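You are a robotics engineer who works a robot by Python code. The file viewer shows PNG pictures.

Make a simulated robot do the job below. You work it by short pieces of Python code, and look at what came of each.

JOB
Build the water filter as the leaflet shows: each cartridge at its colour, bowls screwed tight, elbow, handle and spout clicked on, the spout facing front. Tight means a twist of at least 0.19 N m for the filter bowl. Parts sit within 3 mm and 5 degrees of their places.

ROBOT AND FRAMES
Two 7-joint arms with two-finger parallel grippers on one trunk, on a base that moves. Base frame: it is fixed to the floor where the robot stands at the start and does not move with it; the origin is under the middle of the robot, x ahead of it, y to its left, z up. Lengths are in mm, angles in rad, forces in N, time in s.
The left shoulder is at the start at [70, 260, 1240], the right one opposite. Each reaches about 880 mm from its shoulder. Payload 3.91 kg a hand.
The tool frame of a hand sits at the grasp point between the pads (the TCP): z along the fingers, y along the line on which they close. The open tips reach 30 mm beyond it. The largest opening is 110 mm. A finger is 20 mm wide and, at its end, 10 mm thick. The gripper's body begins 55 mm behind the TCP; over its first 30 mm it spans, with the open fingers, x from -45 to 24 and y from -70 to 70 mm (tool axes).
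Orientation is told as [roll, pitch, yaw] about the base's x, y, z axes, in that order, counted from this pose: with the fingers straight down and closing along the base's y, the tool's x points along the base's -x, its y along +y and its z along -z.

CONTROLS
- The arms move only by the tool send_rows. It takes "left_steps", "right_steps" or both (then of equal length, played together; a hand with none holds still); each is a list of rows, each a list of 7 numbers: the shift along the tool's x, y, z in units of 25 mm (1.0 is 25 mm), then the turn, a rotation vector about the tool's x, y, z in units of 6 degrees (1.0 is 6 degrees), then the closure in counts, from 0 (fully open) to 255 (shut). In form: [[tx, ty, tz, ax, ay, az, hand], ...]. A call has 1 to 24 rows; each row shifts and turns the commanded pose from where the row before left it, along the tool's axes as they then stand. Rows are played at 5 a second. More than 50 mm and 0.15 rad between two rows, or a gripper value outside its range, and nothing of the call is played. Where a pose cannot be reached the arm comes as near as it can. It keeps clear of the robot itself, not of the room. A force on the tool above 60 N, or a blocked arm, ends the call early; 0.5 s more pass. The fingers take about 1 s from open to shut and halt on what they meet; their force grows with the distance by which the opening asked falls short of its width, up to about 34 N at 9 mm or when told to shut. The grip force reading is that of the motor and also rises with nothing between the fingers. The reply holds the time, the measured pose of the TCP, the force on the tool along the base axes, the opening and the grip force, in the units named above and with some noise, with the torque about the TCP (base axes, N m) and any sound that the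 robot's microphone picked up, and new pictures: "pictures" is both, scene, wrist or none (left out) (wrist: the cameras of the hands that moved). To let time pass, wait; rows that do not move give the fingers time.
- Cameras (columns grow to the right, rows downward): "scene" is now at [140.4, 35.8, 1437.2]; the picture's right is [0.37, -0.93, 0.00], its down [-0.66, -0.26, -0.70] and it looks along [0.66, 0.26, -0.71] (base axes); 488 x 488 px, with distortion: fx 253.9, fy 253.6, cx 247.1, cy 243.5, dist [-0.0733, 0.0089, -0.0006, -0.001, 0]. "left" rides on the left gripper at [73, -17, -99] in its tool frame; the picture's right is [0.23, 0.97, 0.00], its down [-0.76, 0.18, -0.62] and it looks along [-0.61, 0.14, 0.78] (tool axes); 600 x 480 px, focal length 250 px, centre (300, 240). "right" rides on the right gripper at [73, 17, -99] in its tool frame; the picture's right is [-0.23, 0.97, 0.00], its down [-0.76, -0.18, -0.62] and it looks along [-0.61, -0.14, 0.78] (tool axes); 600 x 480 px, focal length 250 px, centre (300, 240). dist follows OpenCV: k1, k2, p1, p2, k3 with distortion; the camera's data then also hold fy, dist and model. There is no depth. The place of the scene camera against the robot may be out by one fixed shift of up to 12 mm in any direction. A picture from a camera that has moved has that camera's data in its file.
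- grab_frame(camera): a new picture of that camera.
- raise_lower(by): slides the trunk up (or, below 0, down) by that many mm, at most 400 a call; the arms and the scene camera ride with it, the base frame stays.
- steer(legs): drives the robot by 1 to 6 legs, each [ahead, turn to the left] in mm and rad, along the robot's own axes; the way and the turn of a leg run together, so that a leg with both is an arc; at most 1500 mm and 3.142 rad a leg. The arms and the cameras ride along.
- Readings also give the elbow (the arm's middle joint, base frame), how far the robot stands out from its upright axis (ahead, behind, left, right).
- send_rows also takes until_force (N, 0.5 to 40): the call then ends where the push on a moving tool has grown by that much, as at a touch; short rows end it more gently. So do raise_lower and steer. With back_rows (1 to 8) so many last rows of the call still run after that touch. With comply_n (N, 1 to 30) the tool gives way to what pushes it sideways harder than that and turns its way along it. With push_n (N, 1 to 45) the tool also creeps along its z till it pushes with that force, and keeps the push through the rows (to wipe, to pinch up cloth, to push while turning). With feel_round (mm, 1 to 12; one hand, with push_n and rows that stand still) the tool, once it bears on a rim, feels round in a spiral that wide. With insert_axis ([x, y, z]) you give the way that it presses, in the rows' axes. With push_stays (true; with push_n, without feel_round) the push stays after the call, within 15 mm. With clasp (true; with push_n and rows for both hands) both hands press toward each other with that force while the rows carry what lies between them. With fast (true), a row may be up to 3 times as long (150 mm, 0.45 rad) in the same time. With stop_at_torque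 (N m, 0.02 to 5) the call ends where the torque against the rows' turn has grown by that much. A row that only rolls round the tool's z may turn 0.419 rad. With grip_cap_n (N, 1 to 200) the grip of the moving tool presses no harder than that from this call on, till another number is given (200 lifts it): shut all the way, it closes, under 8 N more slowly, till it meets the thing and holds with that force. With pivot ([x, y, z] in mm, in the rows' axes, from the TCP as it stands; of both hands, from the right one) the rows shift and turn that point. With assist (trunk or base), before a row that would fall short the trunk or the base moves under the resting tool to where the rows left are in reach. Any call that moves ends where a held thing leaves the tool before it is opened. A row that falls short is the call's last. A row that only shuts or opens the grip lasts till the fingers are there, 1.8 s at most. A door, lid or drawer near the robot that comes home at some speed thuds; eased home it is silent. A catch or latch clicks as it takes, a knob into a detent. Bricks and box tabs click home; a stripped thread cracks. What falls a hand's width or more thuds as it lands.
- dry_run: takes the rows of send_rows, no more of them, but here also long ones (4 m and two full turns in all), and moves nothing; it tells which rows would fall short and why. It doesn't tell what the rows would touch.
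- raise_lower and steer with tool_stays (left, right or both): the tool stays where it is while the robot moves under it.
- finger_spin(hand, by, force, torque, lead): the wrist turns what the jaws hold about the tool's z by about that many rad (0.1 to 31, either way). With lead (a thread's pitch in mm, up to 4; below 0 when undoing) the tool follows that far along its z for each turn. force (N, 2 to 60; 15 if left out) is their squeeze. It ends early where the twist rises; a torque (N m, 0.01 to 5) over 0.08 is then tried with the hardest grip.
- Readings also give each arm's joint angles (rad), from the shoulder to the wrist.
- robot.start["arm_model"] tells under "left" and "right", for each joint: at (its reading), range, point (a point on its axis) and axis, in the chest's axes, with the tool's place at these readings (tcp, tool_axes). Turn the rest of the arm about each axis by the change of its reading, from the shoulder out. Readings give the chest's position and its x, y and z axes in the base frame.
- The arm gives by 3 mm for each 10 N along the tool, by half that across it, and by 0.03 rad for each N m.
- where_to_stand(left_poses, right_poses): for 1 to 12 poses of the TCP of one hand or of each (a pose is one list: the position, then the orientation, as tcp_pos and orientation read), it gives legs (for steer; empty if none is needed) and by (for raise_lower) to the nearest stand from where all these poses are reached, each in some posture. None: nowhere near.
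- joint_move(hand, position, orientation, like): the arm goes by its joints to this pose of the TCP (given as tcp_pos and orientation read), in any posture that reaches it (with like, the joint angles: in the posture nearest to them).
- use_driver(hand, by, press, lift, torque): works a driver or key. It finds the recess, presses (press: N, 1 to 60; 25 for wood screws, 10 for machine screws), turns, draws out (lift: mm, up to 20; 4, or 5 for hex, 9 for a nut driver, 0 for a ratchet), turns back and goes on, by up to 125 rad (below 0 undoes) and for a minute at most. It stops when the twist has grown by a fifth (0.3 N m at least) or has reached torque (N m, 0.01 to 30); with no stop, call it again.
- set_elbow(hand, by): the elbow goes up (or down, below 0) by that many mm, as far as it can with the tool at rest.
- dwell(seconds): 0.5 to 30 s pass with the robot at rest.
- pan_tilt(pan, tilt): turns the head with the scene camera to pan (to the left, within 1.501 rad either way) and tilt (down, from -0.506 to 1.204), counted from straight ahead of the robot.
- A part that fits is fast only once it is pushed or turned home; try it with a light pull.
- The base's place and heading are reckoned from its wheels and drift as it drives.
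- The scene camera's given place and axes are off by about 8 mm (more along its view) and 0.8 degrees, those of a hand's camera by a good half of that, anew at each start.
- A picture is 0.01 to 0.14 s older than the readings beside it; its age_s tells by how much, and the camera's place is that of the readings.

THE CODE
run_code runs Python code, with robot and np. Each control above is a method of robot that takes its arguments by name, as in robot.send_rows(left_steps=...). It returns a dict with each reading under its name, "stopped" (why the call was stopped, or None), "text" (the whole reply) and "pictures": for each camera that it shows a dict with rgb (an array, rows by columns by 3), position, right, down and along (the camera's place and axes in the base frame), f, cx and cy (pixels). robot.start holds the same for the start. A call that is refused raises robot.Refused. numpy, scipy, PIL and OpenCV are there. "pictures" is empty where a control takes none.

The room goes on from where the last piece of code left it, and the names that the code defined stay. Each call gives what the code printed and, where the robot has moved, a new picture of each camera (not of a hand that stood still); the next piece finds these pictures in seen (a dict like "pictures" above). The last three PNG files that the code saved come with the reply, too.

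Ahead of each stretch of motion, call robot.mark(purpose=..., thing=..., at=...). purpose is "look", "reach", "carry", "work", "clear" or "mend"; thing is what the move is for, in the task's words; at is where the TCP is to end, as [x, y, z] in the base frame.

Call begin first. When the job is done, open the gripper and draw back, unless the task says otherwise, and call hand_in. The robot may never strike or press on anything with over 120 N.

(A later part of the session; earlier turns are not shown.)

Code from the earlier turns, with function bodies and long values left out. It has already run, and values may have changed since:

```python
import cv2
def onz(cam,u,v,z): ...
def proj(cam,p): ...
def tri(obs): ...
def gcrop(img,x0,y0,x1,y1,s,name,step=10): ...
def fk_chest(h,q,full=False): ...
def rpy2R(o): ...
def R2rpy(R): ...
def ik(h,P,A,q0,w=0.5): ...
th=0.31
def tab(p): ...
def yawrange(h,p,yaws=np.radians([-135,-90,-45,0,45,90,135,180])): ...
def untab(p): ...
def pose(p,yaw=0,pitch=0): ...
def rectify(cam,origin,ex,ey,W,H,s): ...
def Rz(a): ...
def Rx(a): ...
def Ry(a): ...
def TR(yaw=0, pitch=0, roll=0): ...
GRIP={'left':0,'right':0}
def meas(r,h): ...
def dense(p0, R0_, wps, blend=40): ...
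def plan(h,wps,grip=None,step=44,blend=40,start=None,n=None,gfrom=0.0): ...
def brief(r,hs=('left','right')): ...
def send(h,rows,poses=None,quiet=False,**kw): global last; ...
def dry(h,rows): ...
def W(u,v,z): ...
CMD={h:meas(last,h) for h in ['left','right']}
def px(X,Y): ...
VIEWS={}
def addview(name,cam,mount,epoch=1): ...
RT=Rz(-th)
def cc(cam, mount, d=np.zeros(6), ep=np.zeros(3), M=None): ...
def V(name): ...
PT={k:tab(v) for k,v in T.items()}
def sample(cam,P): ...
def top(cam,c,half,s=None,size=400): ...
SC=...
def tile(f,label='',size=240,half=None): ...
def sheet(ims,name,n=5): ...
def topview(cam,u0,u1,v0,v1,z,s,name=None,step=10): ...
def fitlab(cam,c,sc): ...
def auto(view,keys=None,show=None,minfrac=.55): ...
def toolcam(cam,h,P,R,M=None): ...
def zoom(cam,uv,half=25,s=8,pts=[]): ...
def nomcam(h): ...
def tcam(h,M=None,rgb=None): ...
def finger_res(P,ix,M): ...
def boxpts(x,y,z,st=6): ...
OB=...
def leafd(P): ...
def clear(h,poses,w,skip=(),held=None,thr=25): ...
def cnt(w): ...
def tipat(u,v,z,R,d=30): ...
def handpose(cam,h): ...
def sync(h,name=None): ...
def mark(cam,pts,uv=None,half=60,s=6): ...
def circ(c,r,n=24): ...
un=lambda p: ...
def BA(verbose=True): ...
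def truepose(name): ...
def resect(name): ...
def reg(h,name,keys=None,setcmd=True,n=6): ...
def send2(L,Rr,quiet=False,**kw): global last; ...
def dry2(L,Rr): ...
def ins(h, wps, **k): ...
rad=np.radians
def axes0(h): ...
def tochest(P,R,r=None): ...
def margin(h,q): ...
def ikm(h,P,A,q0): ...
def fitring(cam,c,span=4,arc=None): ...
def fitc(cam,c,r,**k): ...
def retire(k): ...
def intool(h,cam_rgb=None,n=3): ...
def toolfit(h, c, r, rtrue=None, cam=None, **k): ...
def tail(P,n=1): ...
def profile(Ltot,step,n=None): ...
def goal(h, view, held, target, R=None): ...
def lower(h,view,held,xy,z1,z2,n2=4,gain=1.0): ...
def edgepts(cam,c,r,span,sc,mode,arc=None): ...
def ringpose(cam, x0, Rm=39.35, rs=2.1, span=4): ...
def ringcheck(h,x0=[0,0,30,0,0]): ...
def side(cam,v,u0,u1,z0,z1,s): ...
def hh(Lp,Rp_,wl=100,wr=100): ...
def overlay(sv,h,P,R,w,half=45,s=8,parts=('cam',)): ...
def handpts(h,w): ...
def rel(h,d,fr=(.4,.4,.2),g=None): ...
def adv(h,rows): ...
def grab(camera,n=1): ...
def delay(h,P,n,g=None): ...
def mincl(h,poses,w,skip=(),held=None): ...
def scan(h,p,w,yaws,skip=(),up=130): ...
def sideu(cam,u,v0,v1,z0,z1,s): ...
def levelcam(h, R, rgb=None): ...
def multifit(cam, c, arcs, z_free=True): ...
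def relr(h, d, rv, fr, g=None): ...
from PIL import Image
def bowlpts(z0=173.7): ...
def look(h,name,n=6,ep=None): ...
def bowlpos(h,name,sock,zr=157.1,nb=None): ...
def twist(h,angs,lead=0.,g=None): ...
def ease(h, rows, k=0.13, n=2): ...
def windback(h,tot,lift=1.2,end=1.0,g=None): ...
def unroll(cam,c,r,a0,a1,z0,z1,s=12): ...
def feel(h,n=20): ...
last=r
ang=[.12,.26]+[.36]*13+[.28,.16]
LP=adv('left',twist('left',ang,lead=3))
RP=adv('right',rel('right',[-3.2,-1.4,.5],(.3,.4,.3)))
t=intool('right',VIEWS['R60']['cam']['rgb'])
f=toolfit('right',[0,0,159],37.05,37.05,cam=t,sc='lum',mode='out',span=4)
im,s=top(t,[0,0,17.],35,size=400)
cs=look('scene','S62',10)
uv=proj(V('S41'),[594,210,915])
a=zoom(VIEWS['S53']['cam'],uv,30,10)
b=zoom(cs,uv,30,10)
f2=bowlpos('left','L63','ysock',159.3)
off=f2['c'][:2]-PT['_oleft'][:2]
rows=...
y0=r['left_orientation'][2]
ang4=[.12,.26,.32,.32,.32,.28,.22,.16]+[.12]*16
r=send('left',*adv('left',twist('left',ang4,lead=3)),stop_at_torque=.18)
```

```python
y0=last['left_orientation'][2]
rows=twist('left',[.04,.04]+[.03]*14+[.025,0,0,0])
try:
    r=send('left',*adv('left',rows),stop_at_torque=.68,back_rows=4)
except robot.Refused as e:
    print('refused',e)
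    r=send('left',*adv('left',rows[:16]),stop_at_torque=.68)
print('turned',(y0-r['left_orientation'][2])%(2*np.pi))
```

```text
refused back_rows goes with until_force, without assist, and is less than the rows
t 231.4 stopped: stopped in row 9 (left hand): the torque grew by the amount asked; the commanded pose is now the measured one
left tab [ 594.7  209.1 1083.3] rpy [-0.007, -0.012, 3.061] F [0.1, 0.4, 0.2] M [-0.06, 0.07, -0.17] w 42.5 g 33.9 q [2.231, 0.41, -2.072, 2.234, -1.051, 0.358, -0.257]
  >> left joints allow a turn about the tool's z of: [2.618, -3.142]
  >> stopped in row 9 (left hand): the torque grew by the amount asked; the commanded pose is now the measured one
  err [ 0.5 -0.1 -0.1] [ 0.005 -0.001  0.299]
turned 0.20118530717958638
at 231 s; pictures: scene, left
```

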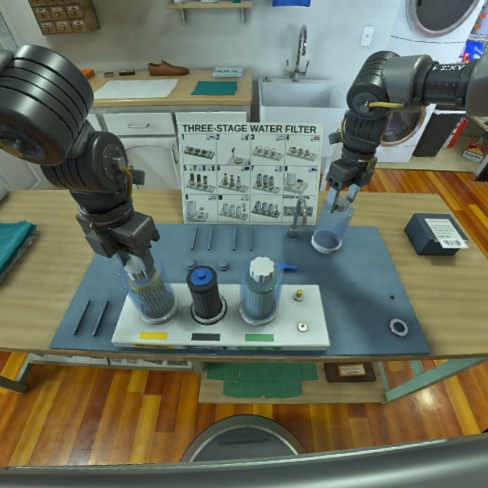

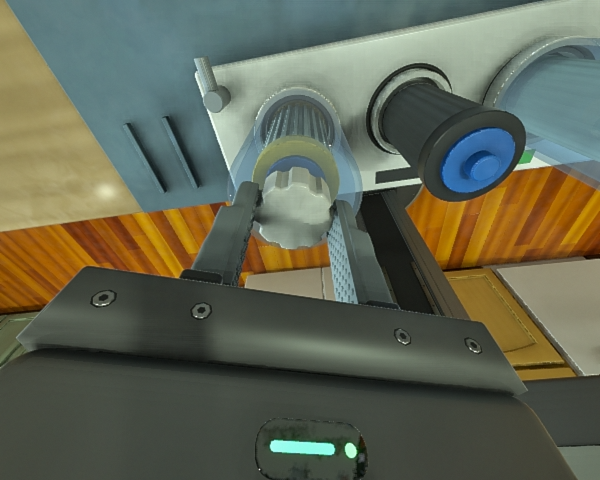

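```python
OB['ybowl']=[(594.5,210.1,42,903,1047),(594.5,210.1,22,903,1066)]
A_L=adv('left',rel('left',[0,0,0],(0,),g=cnt(70))); A_R=adv('right',rel('right',[0,0,0],(0,),g=255))
g0=dict(GRIP); GRIP['left']=cnt(70); GRIP['right']=255
pl=tab(CMD['left'][0]); pr=tab(CMD['right'][0]); yl=last['left_orientation'][2]-th-2*np.pi; print(np.degrees(yl))
LP=plan('left',[(W(pl[0],pl[1],1135),TR(yl)),(W(570,400,1185),TR(rad(-170)))],blend=30,step=32)
Rk0=TR(rad(-18))
RP=plan('right',[(W(pr[0],pr[1],1242),TR(rad(-125))),(W(690,25,1242),TR(rad(-50))),(W(593.2,98.1,1232),Rk0)],blend=50,step=46)
GRIP.update(g0)
print(len(LP[0]),len(RP[0]))
clear('left',LP[1],70,skip=('ycart',),thr=45); clear('right',RP[1],43,skip=('bowlB',),held=bowlpts(176.5),thr=45); hh(LP[1],RP[1],70,43)
dry2(LP,RP)
ins('right',[(W(pr[0],pr[1],1242),TR(rad(-125))),(W(690,25,1242),TR(rad(-50))),(W(593.2,98.1,1232),Rk0),(W(593.2,98.1,1090),Rk0),(W(593.2,98.1,1090),TR(rad(-170))),(W(593.2,98.1,1090),TR(rad(-320)))])
sw=[(W(593.2,98.1,1083),TR(rad(y))) for y in range(0,-360,-10)]
clear('right',sw,57,skip=('kcart',),thr=60); hh([LP[1][-1]],sw,70,57)
```

```text
-202.37931055951054
11 21
clear {'ybowl': (12.4, 'finger', 0)}
clear {'spout': (18.5, 'held', 6.5), 'gcart': (36.6, 'held', 16.5), 'kcart': (16.4, 'held', 17), 'gbowl': (14.9, 'held', 16.5), 'ybowl': (29.3, 'held', 20)}
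hand-hand 182 at 20
dry2 21 every row is in reach
right right hand would fall short: row 5, 6 (row 5: the arm would meet the other arm; short by 0.0 mm and 1.92 rad; another posture of the arm reaches the last pose; with assist the robot looks for a place from which the rows are in reach)
clear {'gcart': (49.5, 'finger', 34.5), 'ycart': (49.4, 'finger', 1.5), 'gbowl': (30.9, 'finger', 1.5), 'ybowl': (30.8, 'finger', 1.5)}
hand-hand 151 at 7
at 231 s; pictures: scene
```

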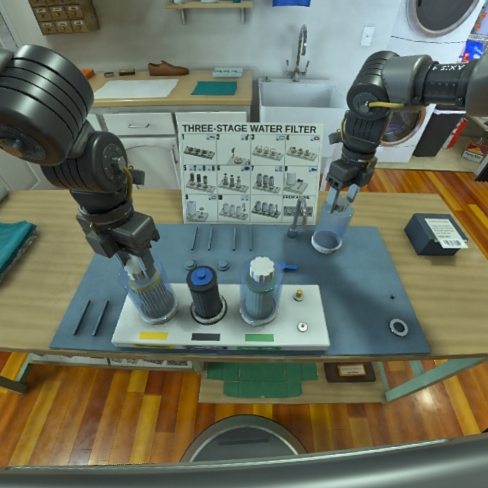

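```python
robot.mark(purpose='reach',thing='grip the third bowl; let go of the second',at=list(CMD['right'][0]))
r=send2(A_L,A_R)
assert 41<r['right_width']<45 and r['left_width']>60 and not r['stopped']
retire('bowlBr'); OB.pop('bowlB')
robot.mark(purpose='carry',thing='third bowl to the black cartridge',at=list(W(593.2,98.1,1232)))
r=send2(LP,RP)
ims=reg('right','R64',['ylab','klab','glab'],setcmd=False)
f=bowlpos('right','R64','ksock',159.7)
Image.fromarray(tile(f,'R',400)).save('a.png')
ins('right',[(W(593.2,98.1,1090),Rk0),(W(593.2,98.1,1090),TR(rad(-170))),(W(593.2,98.1,1090),TR(rad(-320)))])
```

```text
t 232.4 stopped: None
left tab [ 594.8  209.2 1083.2] rpy [-0.007, -0.012, 3.071] F [-0.7, 0.4, -0.4] M [-0.05, -0.03, 0.02] w 69.5 g 0.1 q [2.229, 0.41, -2.072, 2.234, -1.051, 0.358, -0.25]
right tab [ 824.  -224.4 1041.1] rpy [-0.001, 0.0, -2.251] F [-0.7, 0.3, 0.1] M [-0.03, -0.05, -0.04] w 42.6 g 33.7 q [1.981, 0.382, -2.227, 1.328, -1.176, 0.483, -1.18]
  >> left joints allow a turn about the tool's z of: [2.618, -3.142]
  >> right joints allow a turn about the tool's z of: [4.189, -1.92]
  err left [ 0.   0.1 -0.1]
  err right [ 2.9  2.5 -1.9]
t 237.0 stopped: None
left tab [ 568.2  399.7 1184.3] rpy [0.0, 0.001, -2.649] F [0.1, 0.6, -0.2] M [-0.01, -0.02, -0.01] w 69.5 g 0.0 q [2.601, 0.876, -2.231, 2.176, -1.395, 0.602, -0.305]
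right tab [ 591.1   97.6 1231.1] rpy [0.0, 0.001, 0.014] F [-0.1, -0.2, -1.7] M [-0.02, 0.04, -0.01] w 42.6 g 33.9 q [2.531, -0.148, -1.95, 1.656, -0.895, 0.895, -2.423]
  >> left joints allow a turn about the tool's z of: [2.618, -3.316]
  >> right joints allow a turn about the tool's z of: [5.585, -0.873]
  err left [-1.8 -0.3 -0.7]
  err right [-2.1 -0.5 -0.9]
R64 cam-cmd [-1.4 -1.6 -0.4] [-2.  -0.9 17.6] read-cmd [-2.1 -0.5 -0.9]
R64 {'klab': [1.9, -1.6, 15.6, 59.7], 'glab': [1.6, -1.4, 15.1, 59.2]}
R64 resect 2 [-1.6  0.6  0.1] [0.5 1.3 0.2] res 0.7
 true [ 591.    97.5 1231.8] vs plan [-2.2 -0.6 -0.2] [-1.1  0.1 16.9]
in hand [ 1.2000e-01 -5.7000e-01  1.5992e+02] 0.71 bottom [ 590.64   96.72 1055.25] off [-2.56 -1.39] tcp off [-2.23 -0.63] tool z [-1.0e-01 -1.1e+00 -1.0e+03]
right every row is in reach
at 237 s; pictures: scene, right, left, a.png
```

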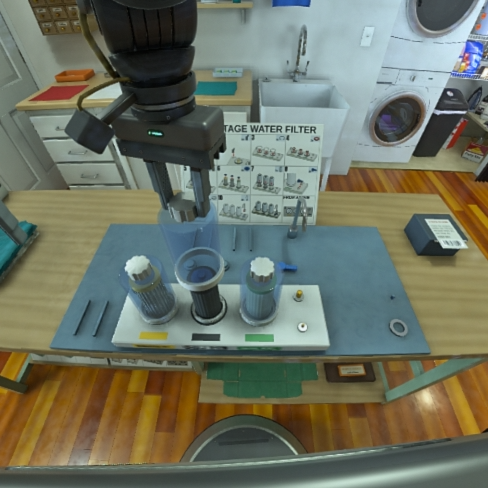

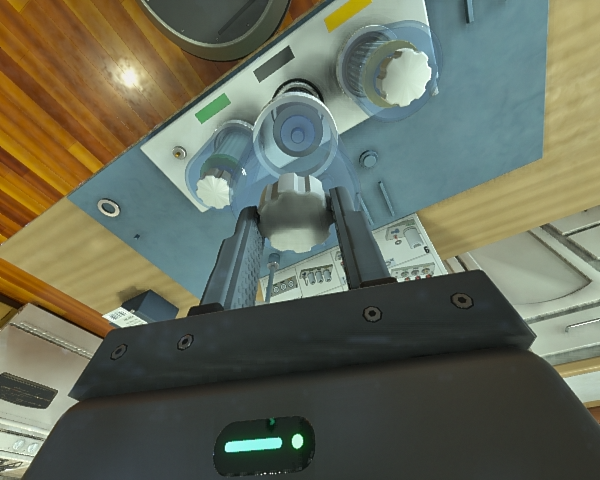

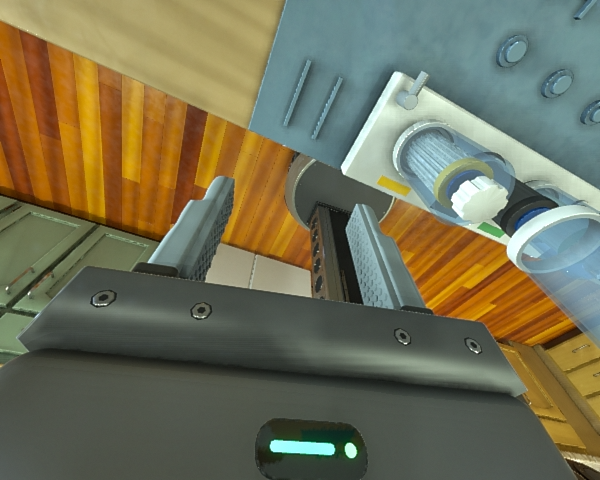

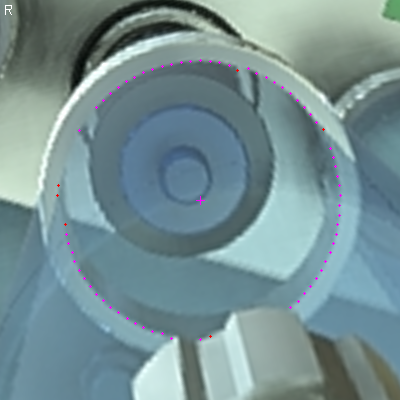

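```python
RP=plan('right',[(W(593.2+1.6,98.1+.9,1097.0),Rk0)],step=24)
robot.mark(purpose='carry',thing='third bowl down over the black cartridge',at=list(W(593.2,98.1,1097)))
r=send('right',*RP)
ims=reg('right','R65',['ylab','klab','glab'],setcmd=False)
f=bowlpos('right','R65','ksock',159.7)
Image.fromarray(tile(f,'R',400)).save('a.png')
```

```text
t 239.1 stopped: None
right tab [ 590.6   98.1 1095. ] rpy [-0.001, 0.001, 0.014] F [0.4, 0.6, -1.2] M [0.02, 0.02, 0.0] w 42.6 g 33.8 q [2.283, -0.201, -2.009, 1.801, -0.833, 0.552, -2.306]
  >> right joints allow a turn about the tool's z of: [5.411, -0.698]
  err [-4.2 -0.9 -2. ] [-0.001  0.001  0.018]
R65 cam-cmd [-3.1 -1.  -1.6] [-3.9 -0.9 18.9] read-cmd [-4.2 -0.9 -2. ]
R65 {'klab': [1.0, -2.2, 15.8, 59.9], 'glab': [1.1, -1.9, 15.3, 59.6]}
R65 resect 2 [-1.4  1.5  0.3] [ 0.5  0.7 -0.5] res 0.7
 true [ 591.4   99.7 1095.8] vs plan [-3.4  0.7 -1.2] [-3.2 -0.4 17.5]
in hand [ 2.0000e-02 -5.9000e-01  1.5992e+02] 0.4 bottom [591.22  98.53 919.3 ] off [-1.98  0.42] tcp off [-1.83  1.6 ] tool z [ 4.0e-01 -3.2e+00 -1.0e+03]
at 239 s; pictures: scene, right, a.png
```

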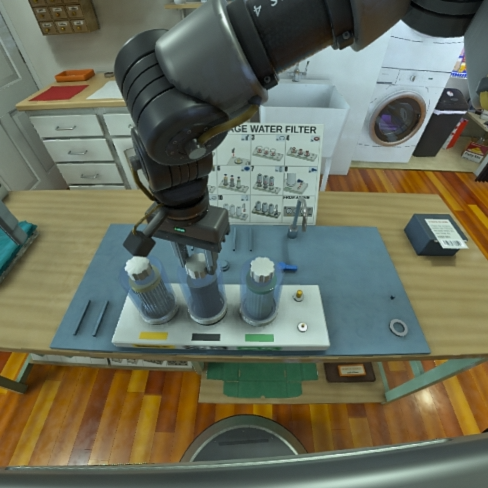

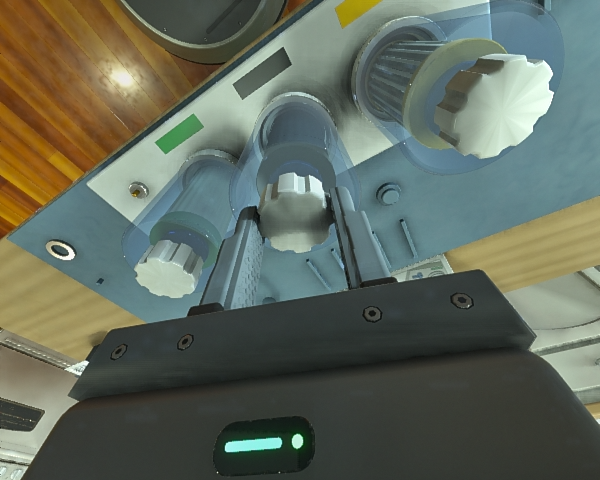

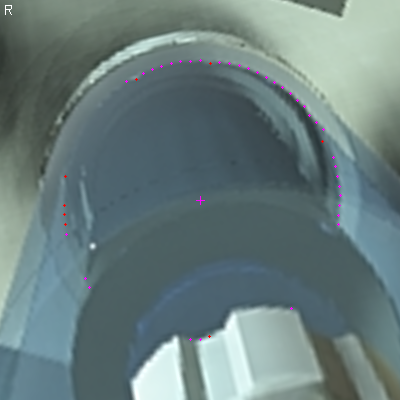

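```python
robot.mark(purpose='carry',thing='third bowl onto its neck',at=list(W(593.2,98.1,1092)))
d=CMD['right'][1].T@(RT.T@np.array([1.7,-1.1,-.3]))
rows=relr('right',d,[.0025,0,0],(.5,.35,.15))+rel('right',[0,0,6],[1/6]*6)
r=send('right',*adv('right',rows),until_force=2.5)
ims=reg('right','R66',['ylab','klab','glab'],setcmd=False)
f=bowlpos('right','R66','ksock',159.7)
```

```text
t 241.3 stopped: stopped in row 9 (right hand): the force on the tool changed by as much as was asked; the commanded pose now lies on the row's line, as far along as the tool got
right tab [ 593.6   96.3 1090. ] rpy [0.002, 0.001, 0.014] F [-0.3, -1.2, -2.8] M [0.14, 0.02, 0.06] w 42.6 g 34.2 q [2.274, -0.199, -2.018, 1.799, -0.831, 0.543, -2.313]
  >> right joints allow a turn about the tool's z of: [5.411, -0.698]
  >> stopped in row 9 (right hand): the force on the tool changed by as much as was asked; the commanded pose now lies on the row's line, as far along as the tool got
  err [-2.9 -1.6 -0.7] [-0.     0.     0.018]
R66 cam-cmd [ 2.2 -0.4  2. ] [-1.3 -2.7 -0.5] read-cmd [0. 0. 0.]
R66 {'klab': [3.0, -2.7, 15.8, 59.8], 'glab': [2.9, -2.5, 15.3, 59.5]}
R66 resect 2 [-3.3  1.4  0.1] [0.6 1.1 0.2] res 0.6
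 true [ 593.5   98.1 1092.3] vs plan [-0.   1.8  2.3] [-0.4 -1.8 -1.2]
in hand [  0.25  -0.5  159.92] 0.42 bottom [593.36  97.95 915.73] off [ 0.15 -0.15] tcp off [ 0.32 -0.02] tool z [    1.4     1.8 -1000. ]
at 241 s; pictures: scene, right
```

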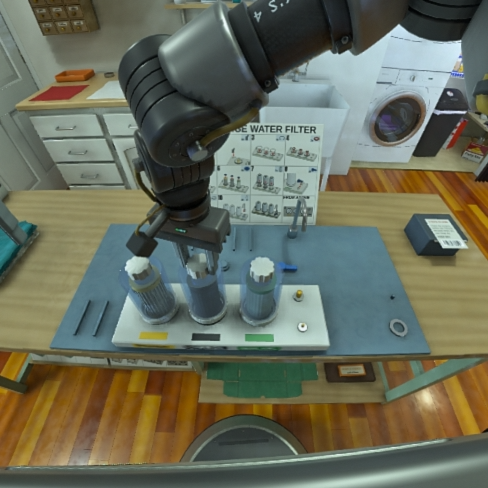

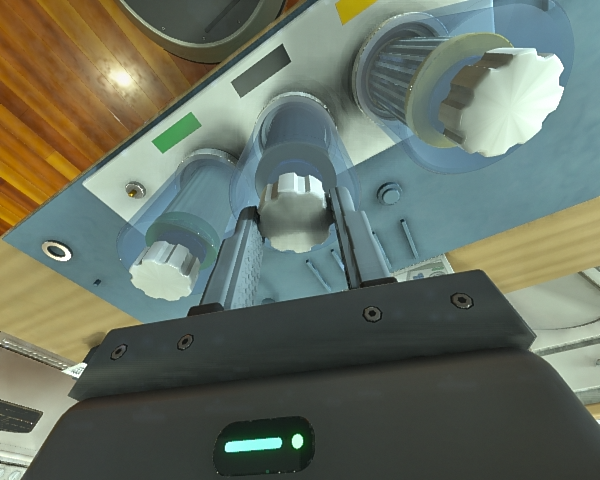

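```python
robot.mark(purpose='work',thing='screw the third bowl on',at=list(W(593.2,98.1,1089)))
a1=[.1,.24]+[.35]*13+[.3,.16]; print(sum(a1)); TOT=sum(a1)
rows=twist('right',a1,lead=3); rows[0][2]+=.9/25
r=send('right',*adv('right',rows),stop_at_torque=.25)
assert not r['stopped']
ims=reg('right','R67',['ylab','klab','glab'],setcmd=False)
f=bowlpos('right','R67','ksock',159.7)
```

```text
5.35
t 245.1 stopped: None
right tab [ 594.1   97.6 1088.5] rpy [0.002, -0.006, 0.947] F [-2.8, 3.5, 1.2] M [-0.01, 0.01, 0.02] w 42.6 g 33.7 q [2.042, -0.141, -1.73, 1.752, -1.253, 0.412, 2.915]
  >> right joints allow a turn about the tool's z of: [0.0, -4.538]
  err [0.5 1.3 2. ] [ 0.004 -0.003 -0.   ]
R67 cam-cmd [0.2 0.6 3. ] [ 1.6 -4.9 -2.5] read-cmd [0.5 1.3 2. ]
R67 {'ylab': [4.2, 0.2, 15.3, 59.4], 'klab': [1.2, 0.0, 15.7, 59.8]}
R67 resect 2 [-0.8 -0.4  0.1] [-0.3  0.5 17.3] res 3.6
 true [ 592.8   97.8 1089.8] vs plan [-0.7  1.4  3.2] [ 1.5 -4.4 13.9]
in hand [  0.82  -0.47 159.92] 0.49 bottom [593.13  97.46 913.22] off [-0.07 -0.64] tcp off [-0.37 -0.34] tool z [    4.      3.7 -1000. ]
at 245 s; pictures: scene, right
```

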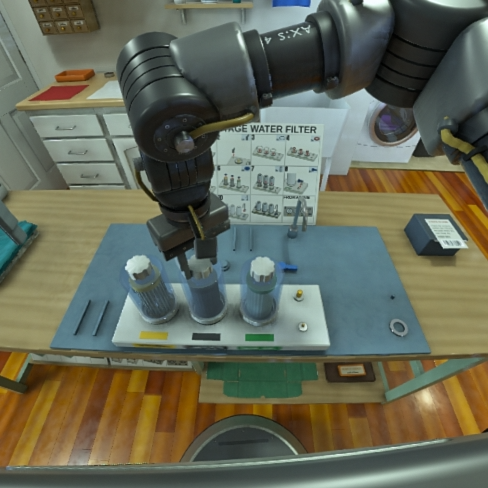

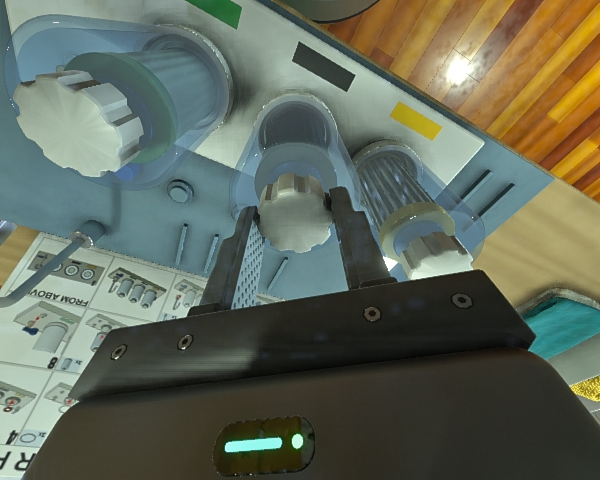

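```python
def basechk(n):
    cs=look('scene',n,8); v=V(n); o=[]
    for k,col in (('ylab','yellow'),('klab','dark'),('glab','green')):
        f=fitlab(v,PT[k],col); o.append(None if f is None else np.round(f['c'][:2]-PT[k][:2],1))
    print(n,o)
basechk('S67')
dry('right',windback('right',5.498,lift=1.2,end=.6))
dry('right',windback('right',4.712,lift=1.2,end=.6))
```

```text
S67 [array([ 0.4, -1. ]), array([ 0.5, -1.2]), array([ 0.4, -1. ])]
dry 17 every row is in reach
dry 15 every row is in reach
at 245 s; pictures: scene
```

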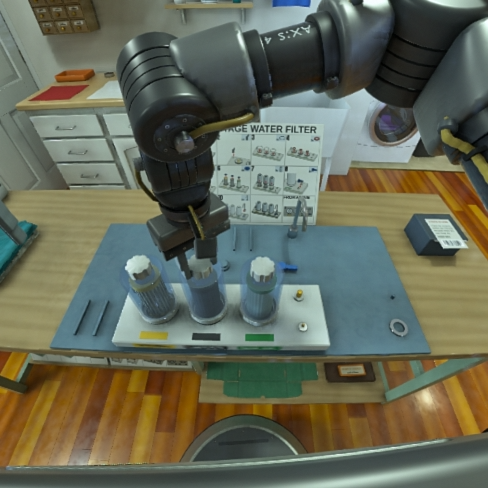

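```python
def stroke(h,name,sock,back,ang,stop,zr=159.7,lift=1.4,end=.4):
    r=send(h,*adv(h,windback(h,back,lift=lift,end=end))); assert not r['stopped']
    reg(h,name,['ylab','klab','glab'],setcmd=False)
    P,R=truepose(name); off=(R.T@(W(*PT[sock][:2],tab(P)[2])-P))[:2]
    f=bowlpos(h,name,sock,zr); print('off',np.round(off,2))
    off=(off+f['c'][:2]-PT['_o'+h][:2])/2; assert np.abs(off).max()<2.5
    rows=rel(h,[0,0,0],(0,),g=255)
    if np.abs(off).max()>.9: rows=rel(h,[.7*off[0],.7*off[1],0],(1,))+rows
    r=send(h,*adv(h,rows),quiet=True); print(r[h+'_width'],r[h+'_force'],r[h+'_moment'])
    y0=r[h+'_orientation'][2]
    r=send(h,*adv(h,twist(h,ang,lead=3)),stop_at_torque=stop)
    t=(y0-r[h+'_orientation'][2])%(2*np.pi); print('turned',t); return t
robot.mark(purpose='work',thing='screw the third bowl on',at=list(W(593.2,98.1,1087)))
a2=[.12,.26]+[.355]*13+[.28,.16]; print(sum(a2))
TOT+=stroke('right','R68','ksock',5.498,a2,.2); print(TOT)
```

```text
5.435
t 249.9 stopped: None
right tab [ 592.7   97.  1089.9] rpy [0.0, 0.001, 0.161] F [0.1, -0.2, 0.2] M [-0.04, 0.03, -0.02] w 56.6 g 0.0 q [2.36, -0.241, -2.138, 1.815, -0.639, 0.574, -2.4]
  >> right joints allow a turn about the tool's z of: [5.585, -0.524]
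  err [-0.9  0.7  2.4] [-0.002 -0.    -0.001]
R68 cam-cmd [ 1.6 -0.   1.6] [-1.4  1.2  0.4] read-cmd [-0.9  0.7  2.4]
R68 {'klab': [2.8, -2.8, 15.8, 59.8], 'glab': [4.5, -2.7, 15.3, 59.6]}
R68 resect 2 [-3.2  1.5  0.2] [ 0.7  1.1 -8.3] res 2.5
 true [ 592.8   98.  1089.5] vs plan [-0.8  1.7  1.9] [-0.4  2.  -8.8]
in hand [ -0.69   0.29 159.92] 0.43 bottom [593.2   98.49 912.9 ] off [-0.    0.39] tcp off [-0.39 -0.12] tool z [   -2.4     1.8 -1000. ]
off [-0.36  0.18]
42.3 [-1.4, 2.5, 0.9] [0.01, 0.0, -0.03]
t 254.8 stopped: None
right tab [ 592.9   98.  1086.5] rpy [0.001, -0.009, 1.004] F [-1.3, 4.9, 0.4] M [0.22, -0.02, 0.03] w 42.3 g 33.9 q [2.035, -0.138, -1.73, 1.759, -1.253, 0.401, 2.861]
  >> right joints allow a turn about the tool's z of: [0.175, -4.538]
  err [-0.7  1.7  1.5] [ 0.006 -0.005 -0.006]
turned 5.442185307179586
10.792185307179587
at 255 s; pictures: scene, right
```

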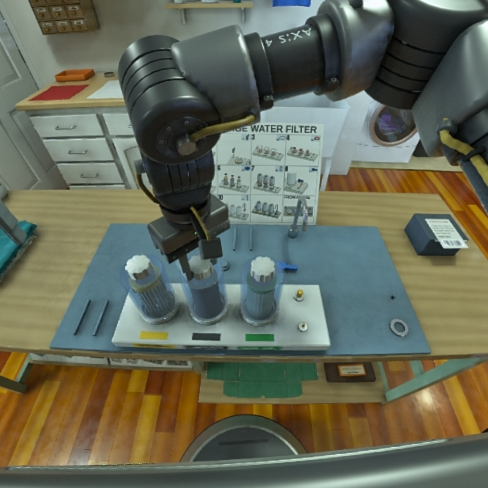

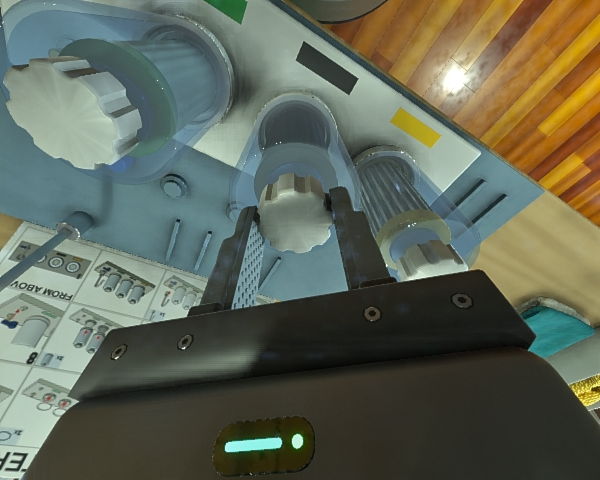

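```python
robot.mark(purpose='work',thing='screw the third bowl on',at=list(W(593.2,98.1,1084)))
a3=[.12,.26]+[.355]*13+[.28,.2]
TOT+=stroke('right','R69','ksock',5.498,a3,.2,lift=1.0,end=.8); print(TOT)
ims=reg('right','R70',['ylab','klab','glab'],setcmd=False)
f=bowlpos('right','R70','ksock',159.7)
cs=look('scene','S70',10)
out=[zoom(cs,proj(V('S70'),[*PT[k][:2],915]),28,8) for k in ('ysock','ksock','gsock')]; sheet(out,'s.png',3)
```

```text
t 260.1 stopped: None
right tab [ 595.    95.6 1085.2] rpy [0.007, -0.002, 0.229] F [-0.6, -0.9, 0.3] M [-0.02, 0.02, -0.01] w 57.3 g 0.0 q [2.351, -0.237, -2.136, 1.82, -0.644, 0.559, -2.466]
  >> right joints allow a turn about the tool's z of: [5.585, -0.524]
  err [ 1.5 -0.7  0. ] [ 0.005 -0.001  0.004]
R69 cam-cmd [ 1.2 -0.2  1.2] [ 2.  -3.6  6. ] read-cmd [ 1.5 -0.7  0. ]
R69 {'klab': [1.8, -2.1, 15.8, 59.9], 'glab': [2.2, -2.1, 15.4, 59.6]}
R69 resect 2 [-2.2  1.2 -0. ] [ 0.7  1.  -1.4] res 0.8
 true [ 593.5   97.7 1086.5] vs plan [-0.   1.3  1.3] [ 3.  -2.9  3.6]
in hand [  0.63  -0.44 159.92] 0.48 bottom [593.25  98.14 909.93] off [0.05 0.03] tcp off [ 0.34 -0.45] tool z [    2.5     5.2 -1000. ]
off [0.38 0.42]
42.7 [-1.3, 1.5, 0.2] [0.01, 0.0, 0.01]
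t 265.4 stopped: None
right tab [ 594.3   98.1 1083.2] rpy [0.007, -0.003, 1.025] F [-1.2, 2.4, 0.7] M [0.13, 0.1, 0.04] w 42.7 g 34.3 q [2.014, -0.138, -1.714, 1.749, -1.276, 0.393, 2.826]
  >> right joints allow a turn about the tool's z of: [0.175, -4.538]
  err [0.8 1.7 0.7] [ 0.004  0.003 -0.008]
turned 5.482185307179586
16.27437061435917
R70 cam-cmd [2.1 1.4 0.2] [ 6.6 -1.5 -5.6] read-cmd [0.8 1.7 0.7]
R70 {'ylab': [3.0, -0.9, 15.4, 59.4], 'klab': [2.6, -0.9, 15.6, 59.6]}
R70 resect 2 [-2.5 -0.   0. ] [-0.   1.   1.4] res 0.7
 true [ 593.6   98.2 1082.9] vs plan [0.  1.9 0.3] [ 6.9 -0.5 -5.2]
in hand [  1.22  -1.23 159.92] 0.49 bottom [593.52  97.93 906.31] off [ 0.32 -0.18] tcp off [0.41 0.12] tool z [ 1.0e-01  9.1e+00 -1.0e+03]
at 265 s; pictures: scene, right, s.png
```

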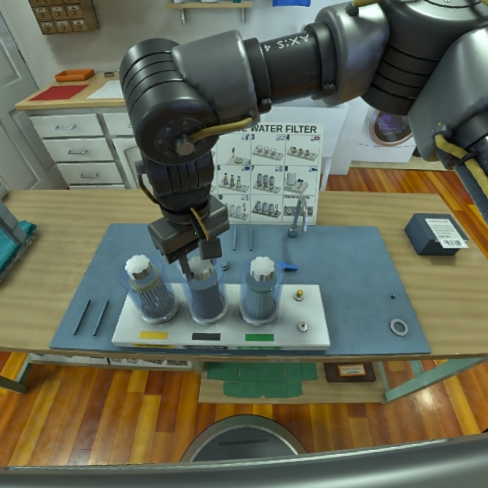

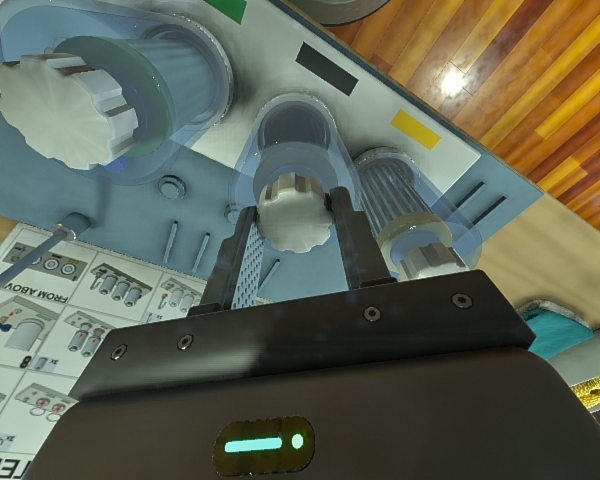

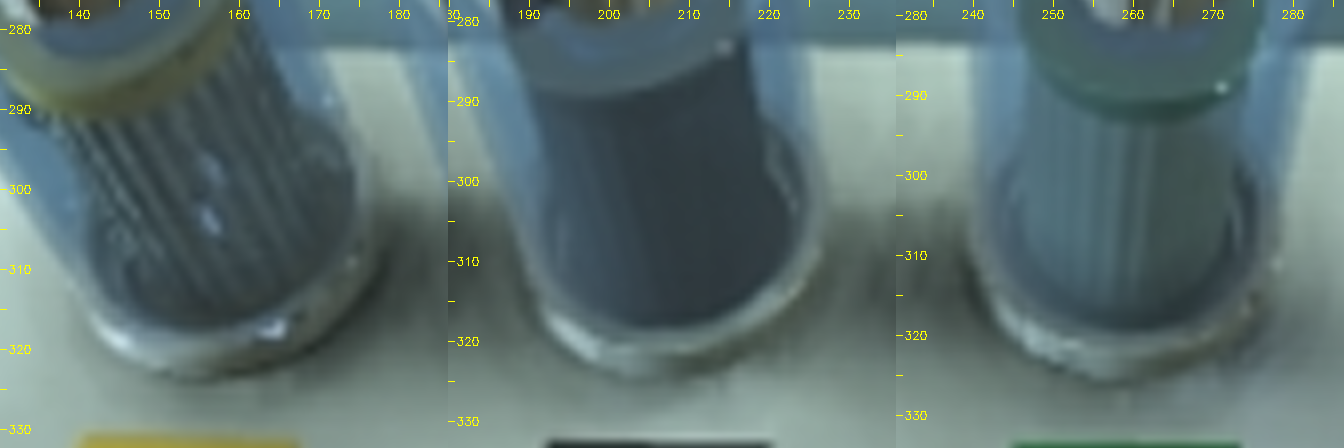

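```python
robot.mark(purpose='work',thing='screw the third bowl tight',at=list(W(593.2,98.1,1082)))
a4=[.12,.24,.28,.24,.18]+[.13]*19
TOT+=stroke('right','R71','ksock',4.712,a4,.18,lift=1.0,end=.6); print(TOT)
```

```text
t 269.1 stopped: None
right tab [ 594.3   96.3 1082.7] rpy [0.004, 0.001, -0.534] F [0.4, 0.1, -0.3] M [0.01, -0.02, 0.01] w 56.7 g 0.0 q [2.328, -0.232, -2.112, 1.817, -0.689, 0.548, -1.717]
  >> right joints allow a turn about the tool's z of: [4.887, -0.873]
  err [ 0.7 -0.  -0.2] [ 0.002 -0.002  0.004]
R71 cam-cmd [ 0.7 -0.6  1. ] [-1.4 -1.6  3.6] read-cmd [ 0.7 -0.  -0.2]
R71 {'klab': [1.0, -2.9, 15.8, 59.9], 'glab': [0.6, -2.8, 15.2, 59.4]}
R71 resect 2 [-1.5  2.2  0. ] [0.9 0.8 0.5] res 0.7
 true [ 594.2   98.3 1084. ] vs plan [0.6 1.9 1.1] [-0.3 -1.1  3.2]
in hand [ 9.0000e-02 -1.0700e+00  1.5992e+02] 0.5 bottom [593.39  97.9  907.5 ] off [ 0.18 -0.2 ] tcp off [0.99 0.17] tool z [ 8.0e-01  1.9e+00 -1.0e+03]
off [ 0.53 -0.86]
42.6 [-0.5, -0.9, -0.2] [0.03, 0.01, 0.05]
t 274.1 stopped: stopped in row 17 (right hand): the torque grew by the amount asked; the commanded pose is now the measured one
right tab [ 591.9   97.4 1081.4] rpy [-0.001, -0.006, -2.914] F [-2.7, 0.6, -0.3] M [0.02, 0.02, -0.27] w 42.6 g 34.6 q [2.121, -0.161, -1.854, 1.775, -1.084, 0.461, 0.543]
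  >> right joints allow a turn about the tool's z of: [2.443, -3.316]
  >> stopped in row 17 (right hand): the torque grew by the amount asked; the commanded pose is now the measured one
  err [-1.   1.3  0.1] [0.002 0.004 1.154]
turned 2.373
18.647370614359172
at 274 s; pictures: scene, right
```

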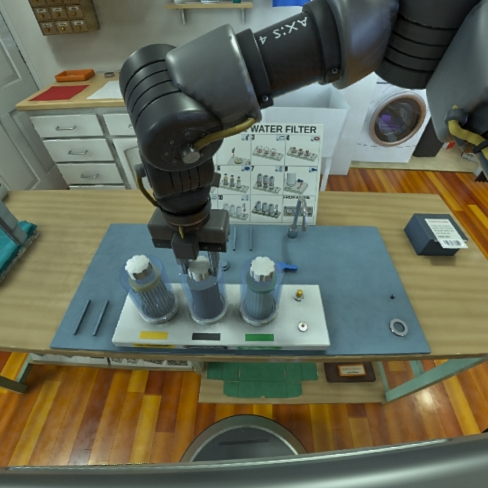

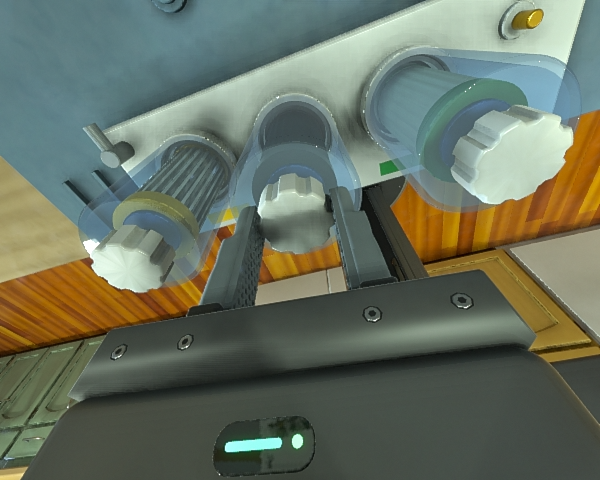

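```python
y0=last['right_orientation'][2]
rows=twist('right',[.04,.04]+[.03]*12)
r=send('right',*adv('right',rows),stop_at_torque=.68)
print('turned',(y0-r['right_orientation'][2])%(2*np.pi))
basechk('S72')
```

```text
t 276.9 stopped: stopped in row 9 (right hand): the torque grew by the amount asked; the commanded pose is now the measured one
right tab [ 592.6   96.6 1081.7] rpy [0.001, -0.011, -3.122] F [-1.3, -1.3, 1.1] M [0.0, -0.05, -0.28] w 42.8 g 33.6 q [2.098, -0.155, -1.827, 1.768, -1.122, 0.452, 0.733]
  >> right joints allow a turn about the tool's z of: [2.269, -3.491]
  >> stopped in row 9 (right hand): the torque grew by the amount asked; the commanded pose is now the measured one
  err [ 0.7 -0.8  0.3] [0.001 0.005 0.232]
turned 0.20799999999999974
S72 [array([ 0.6, -1.1]), array([ 0.8, -1.5]), array([ 0.5, -1.5])]
at 277 s; pictures: scene, right
```

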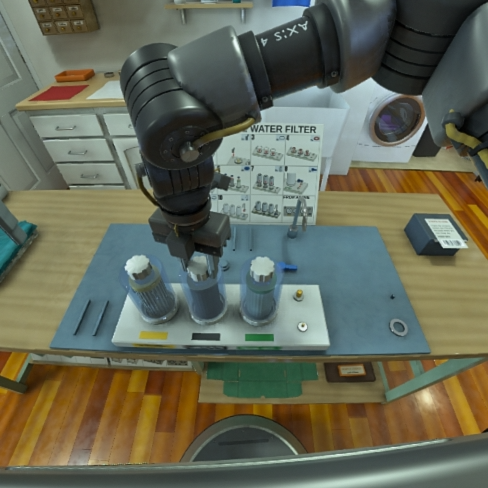

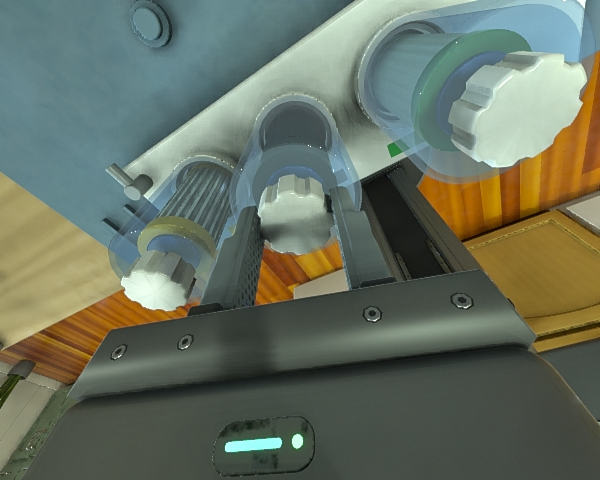

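```python
resect('R55') if False else None
ims=auto('R55',['glab','klab','ylab']); resect('R55')
names=['R44','R47','R50','R49','R55','R58','R59','R60']
out=[]
for n in names:
    c=V(n); im=topview(c,705,765,-135,-55,888,4.5); cv2.putText(im,n,(40,40),0,.6,(255,0,255),2); out.append(im); print(n,np.round(c['position']))
sheet(out,'a.png',4)
out=[]
for n in ['R47','R55','R59','R60']:
    c=V(n); out.append(zoom(c,proj(c,[731,-92,880]),36,6))
sheet(out,'b.png',2)
```

```text
R55 {'glab': [1.6, -1.3, 15.3, 59.5], 'klab': [1.7, -1.0, 15.7, 59.9], 'ylab': [1.8, -0.4, 15.3, 59.3]}
R55 resect 3 [-1.8  0.9 -0.5] [-0.3  0.5  0.6] res 0.7
R44 [ 527.  -62. 1185.]
R47 [ 535.  -70. 1184.]
R50 [ 519.  -47. 1180.]
R49 [ 591.  -94. 1181.]
R55 [ 549.  -83. 1180.]
R58 [ 908. -205. 1197.]
R59 [ 905. -198. 1141.]
R60 [ 902. -199. 1142.]
at 277 s; pictures: a.png, b.png
```

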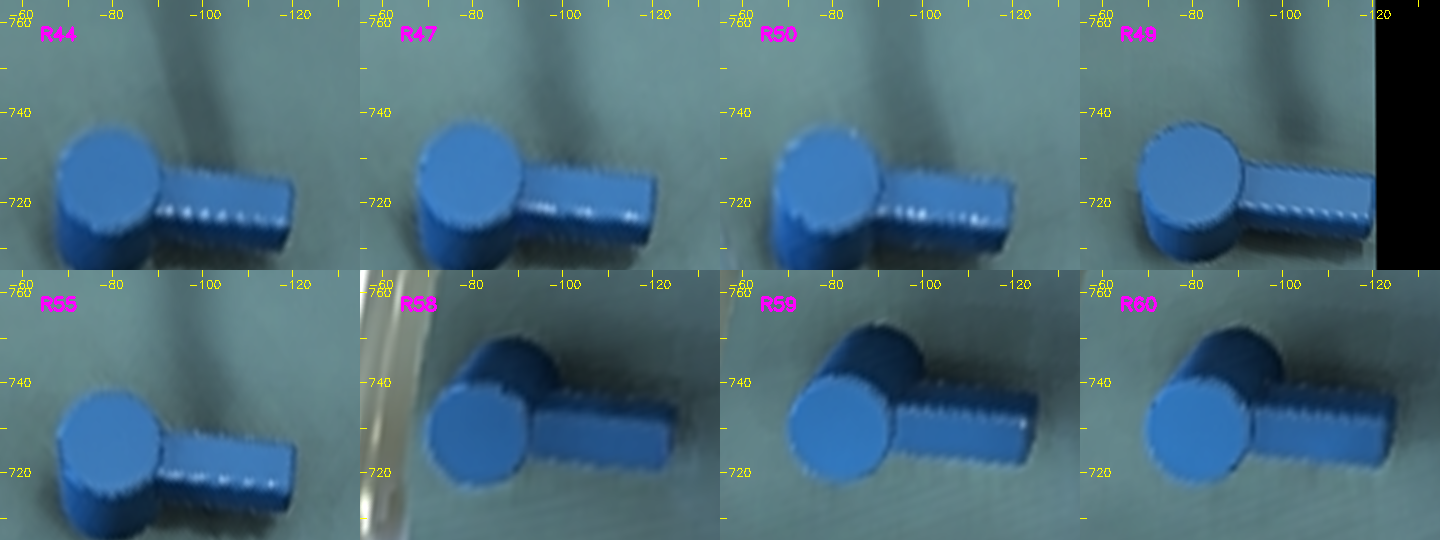

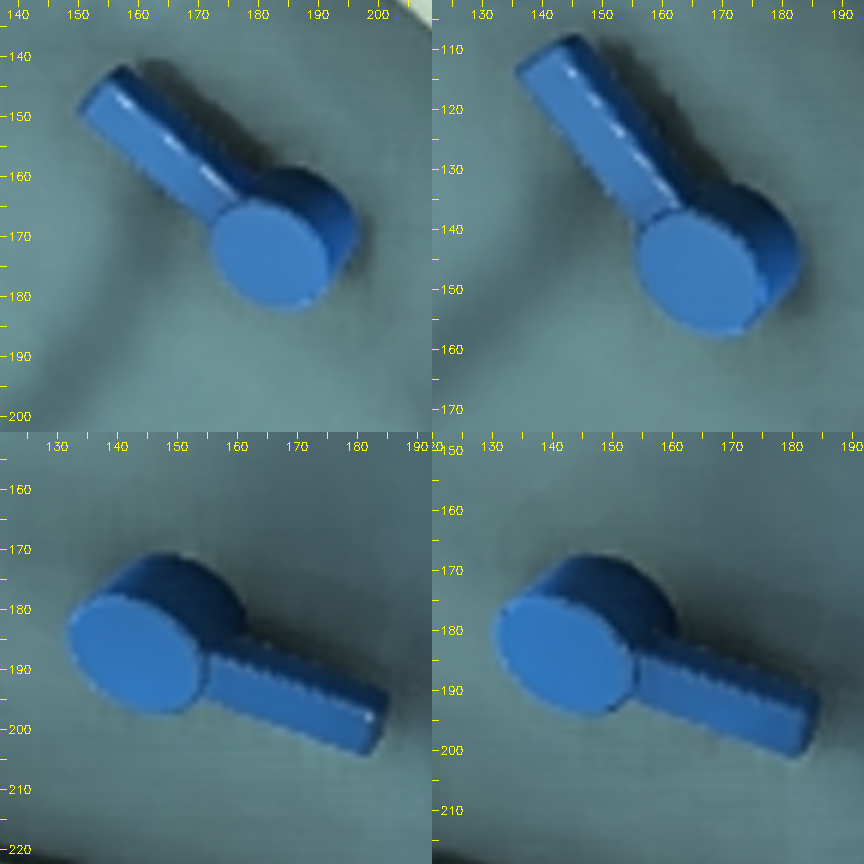

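```python
def tric(names,c,r,**k):
    obs=[];ims=[]
    for n in names:
        cam=V(n); f=fitc(cam,c,r,**k)
        if f is None: print(n,'none'); continue
        obs.append((cam,*proj(cam,f['c']))); ims.append(tile(f,n,200)); print(n,np.round(f['c'],2),round(f['r'],2),round(f['frac'],2))
    p,res=tri(obs); print('tri',np.round(p,2),res); return p,ims
print(list(SC))
hub,ims=tric(['R47','R49','R55','R58','R59','R60'],[727.3,-80,884.5],11.8,sc='lum',mode='any',span=2)
out=[]
for n in ['R47','R55','R59','R60']:
    im=topview(V(n),707,747,-128,-64,882.5,8); cv2.putText(im,n,(40,40),0,.6,(255,0,255),2); out.append(im)
sheet(out,'a.png',2); sheet(ims,'b.png',6)
out=[]
for n in ['R39','R43','R45','R48','R50','R53','R55','R59']:
    c=V(n); out.append(np.vstack([zoom(c,proj(c,[548,-107.2,909]),22,4),zoom(c,proj(c,[622,-106.5,914]),22,4)]))
sheet(out,'c.png',8)
```

```text
['lum', 'dark', 'red', 'green', 'blue', 'yellow']
R47 [728.39 -79.23 884.5 ] 11.86 0.98
R49 [727.57 -78.89 884.5 ] 11.56 0.94
R55 [728.83 -78.88 884.5 ] 11.69 0.88
R58 [726.95 -79.32 884.5 ] 11.53 0.79
R59 [727.56 -79.89 884.5 ] 11.83 0.86
R60 [727.28 -79.33 884.5 ] 11.85 0.91
tri [727.72 -79.38 885.13] [array([-0. , -0.2]), array([-0.6, -0.6]), array([ 0.1, -0.7]), array([-0.2, -0.3]), array([-0.8,  0. ]), array([-0.2, -0.1])]
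at 277 s; pictures: a.png, b.png, c.png
```

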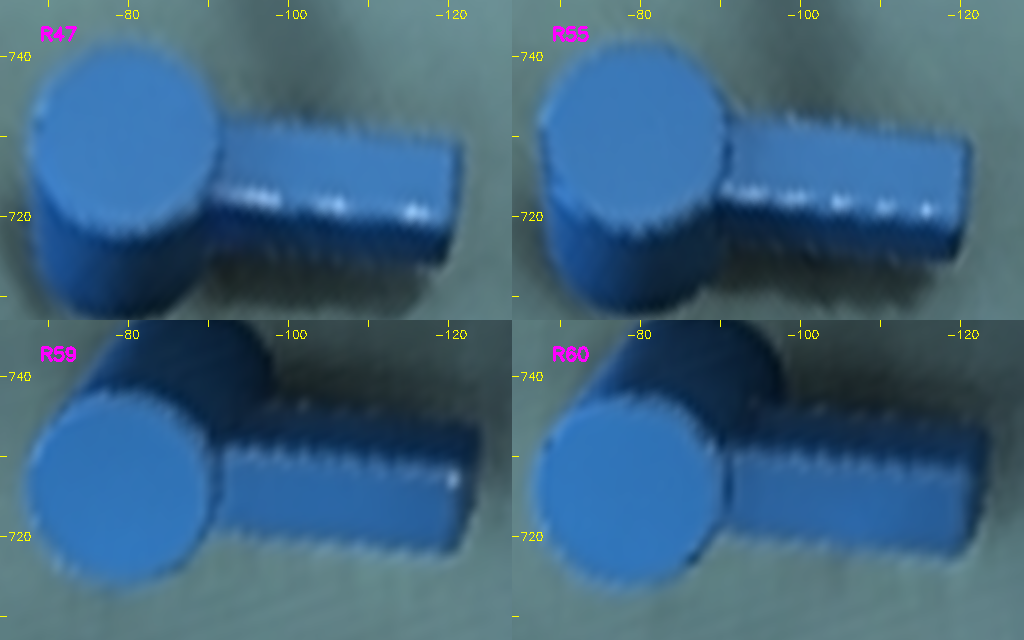

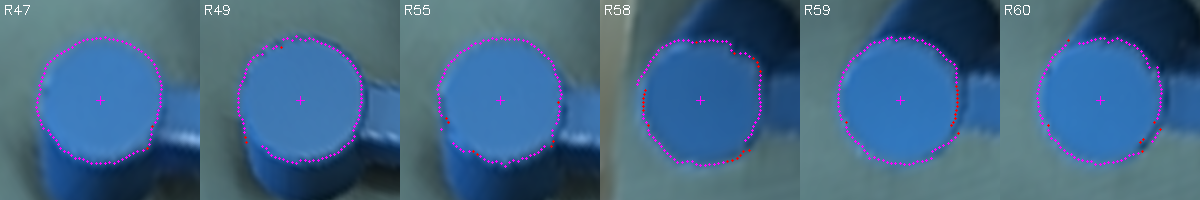

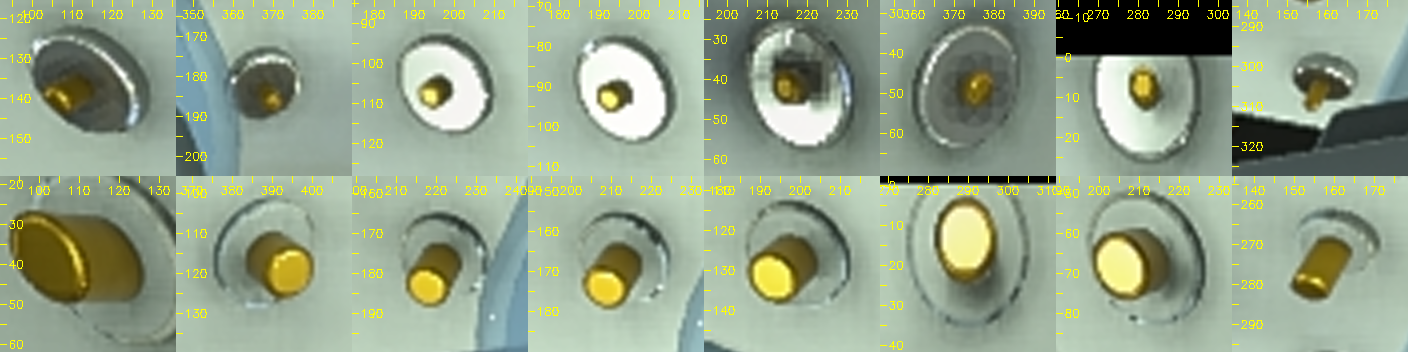

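```python
OB['kbowl']=[(593.2,98.1,42,903,1047),(593.2,98.1,22,903,1066)]
OB['handle']=[(727.7,-79.4,12,866,885.2)]+[(727.7-.094*s_,-79.4-s_,5.5,875,883) for s_ in (15,22,29,37)]
scan('right',(548,-107.2,941),36,range(-330,-200,10),up=60)
scan('right',(727.7,-79.4,901),36,range(-330,-200,10),skip=('handle',),up=100)
out=[]
for n in ['R39','R41','R45','R48','R50','R53']:
    c=V(n); im,s=top(c,[548,-107.2,915.9],14,size=240); im2,s=top(c,[548,-107.2,906],20,size=240); im3,s=top(c,[622,-106.5,906],20,size=240); out.append(np.vstack([im,im2,im3]))
sheet(out,'a.png',6)
```

```text
right (548, -107.2, 941) [(-330, 14.2, 'gbowl', 'body'), (-320, 11.8, 'gbowl', 'body'), (-310, 12.3, 'gbowl', 'body'), (-300, 14.8, 'gbowl', 'body'), (-290, 14.7, 'gbowl', 'body'), (-280, 12.2, 'gbowl', 'body'), (-270, 11.9, 'gbowl', 'body'), (-260, 14.4, 'gbowl', 'body'), (-250, 7.6, 'gbowl', 'body'), (-240, 1.5, 'gbowl', 'body'), (-230, -0.7, 'gbowl', 'body'), (-220, 1.7, 'gbowl', 'body'), (-210, 4.8, 'gbowl', 'body')]
right (727.7, -79.4, 901) [(-330, -8.6, 'spout', 'body'), (-320, -6.9, 'spout', 'body'), (-310, -6.9, 'spout', 'body'), (-300, -6.9, 'spout', 'body'), (-290, -7.8, 'spout', 'body'), (-280, 1.4, 'spout', 'body'), (-270, 2.9, 'spout', 'wrist'), (-260, 2.9, 'spout', 'wrist'), (-250, 3.3, 'spout', 'wrist'), (-240, 2.8, 'spout', 'wrist'), (-230, 0.3, 'spout', 'cam'), (-220, -6.6, 'spout', 'cam'), (-210, -7.3, 'spout', 'cam')]
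at 277 s; pictures: a.png
```

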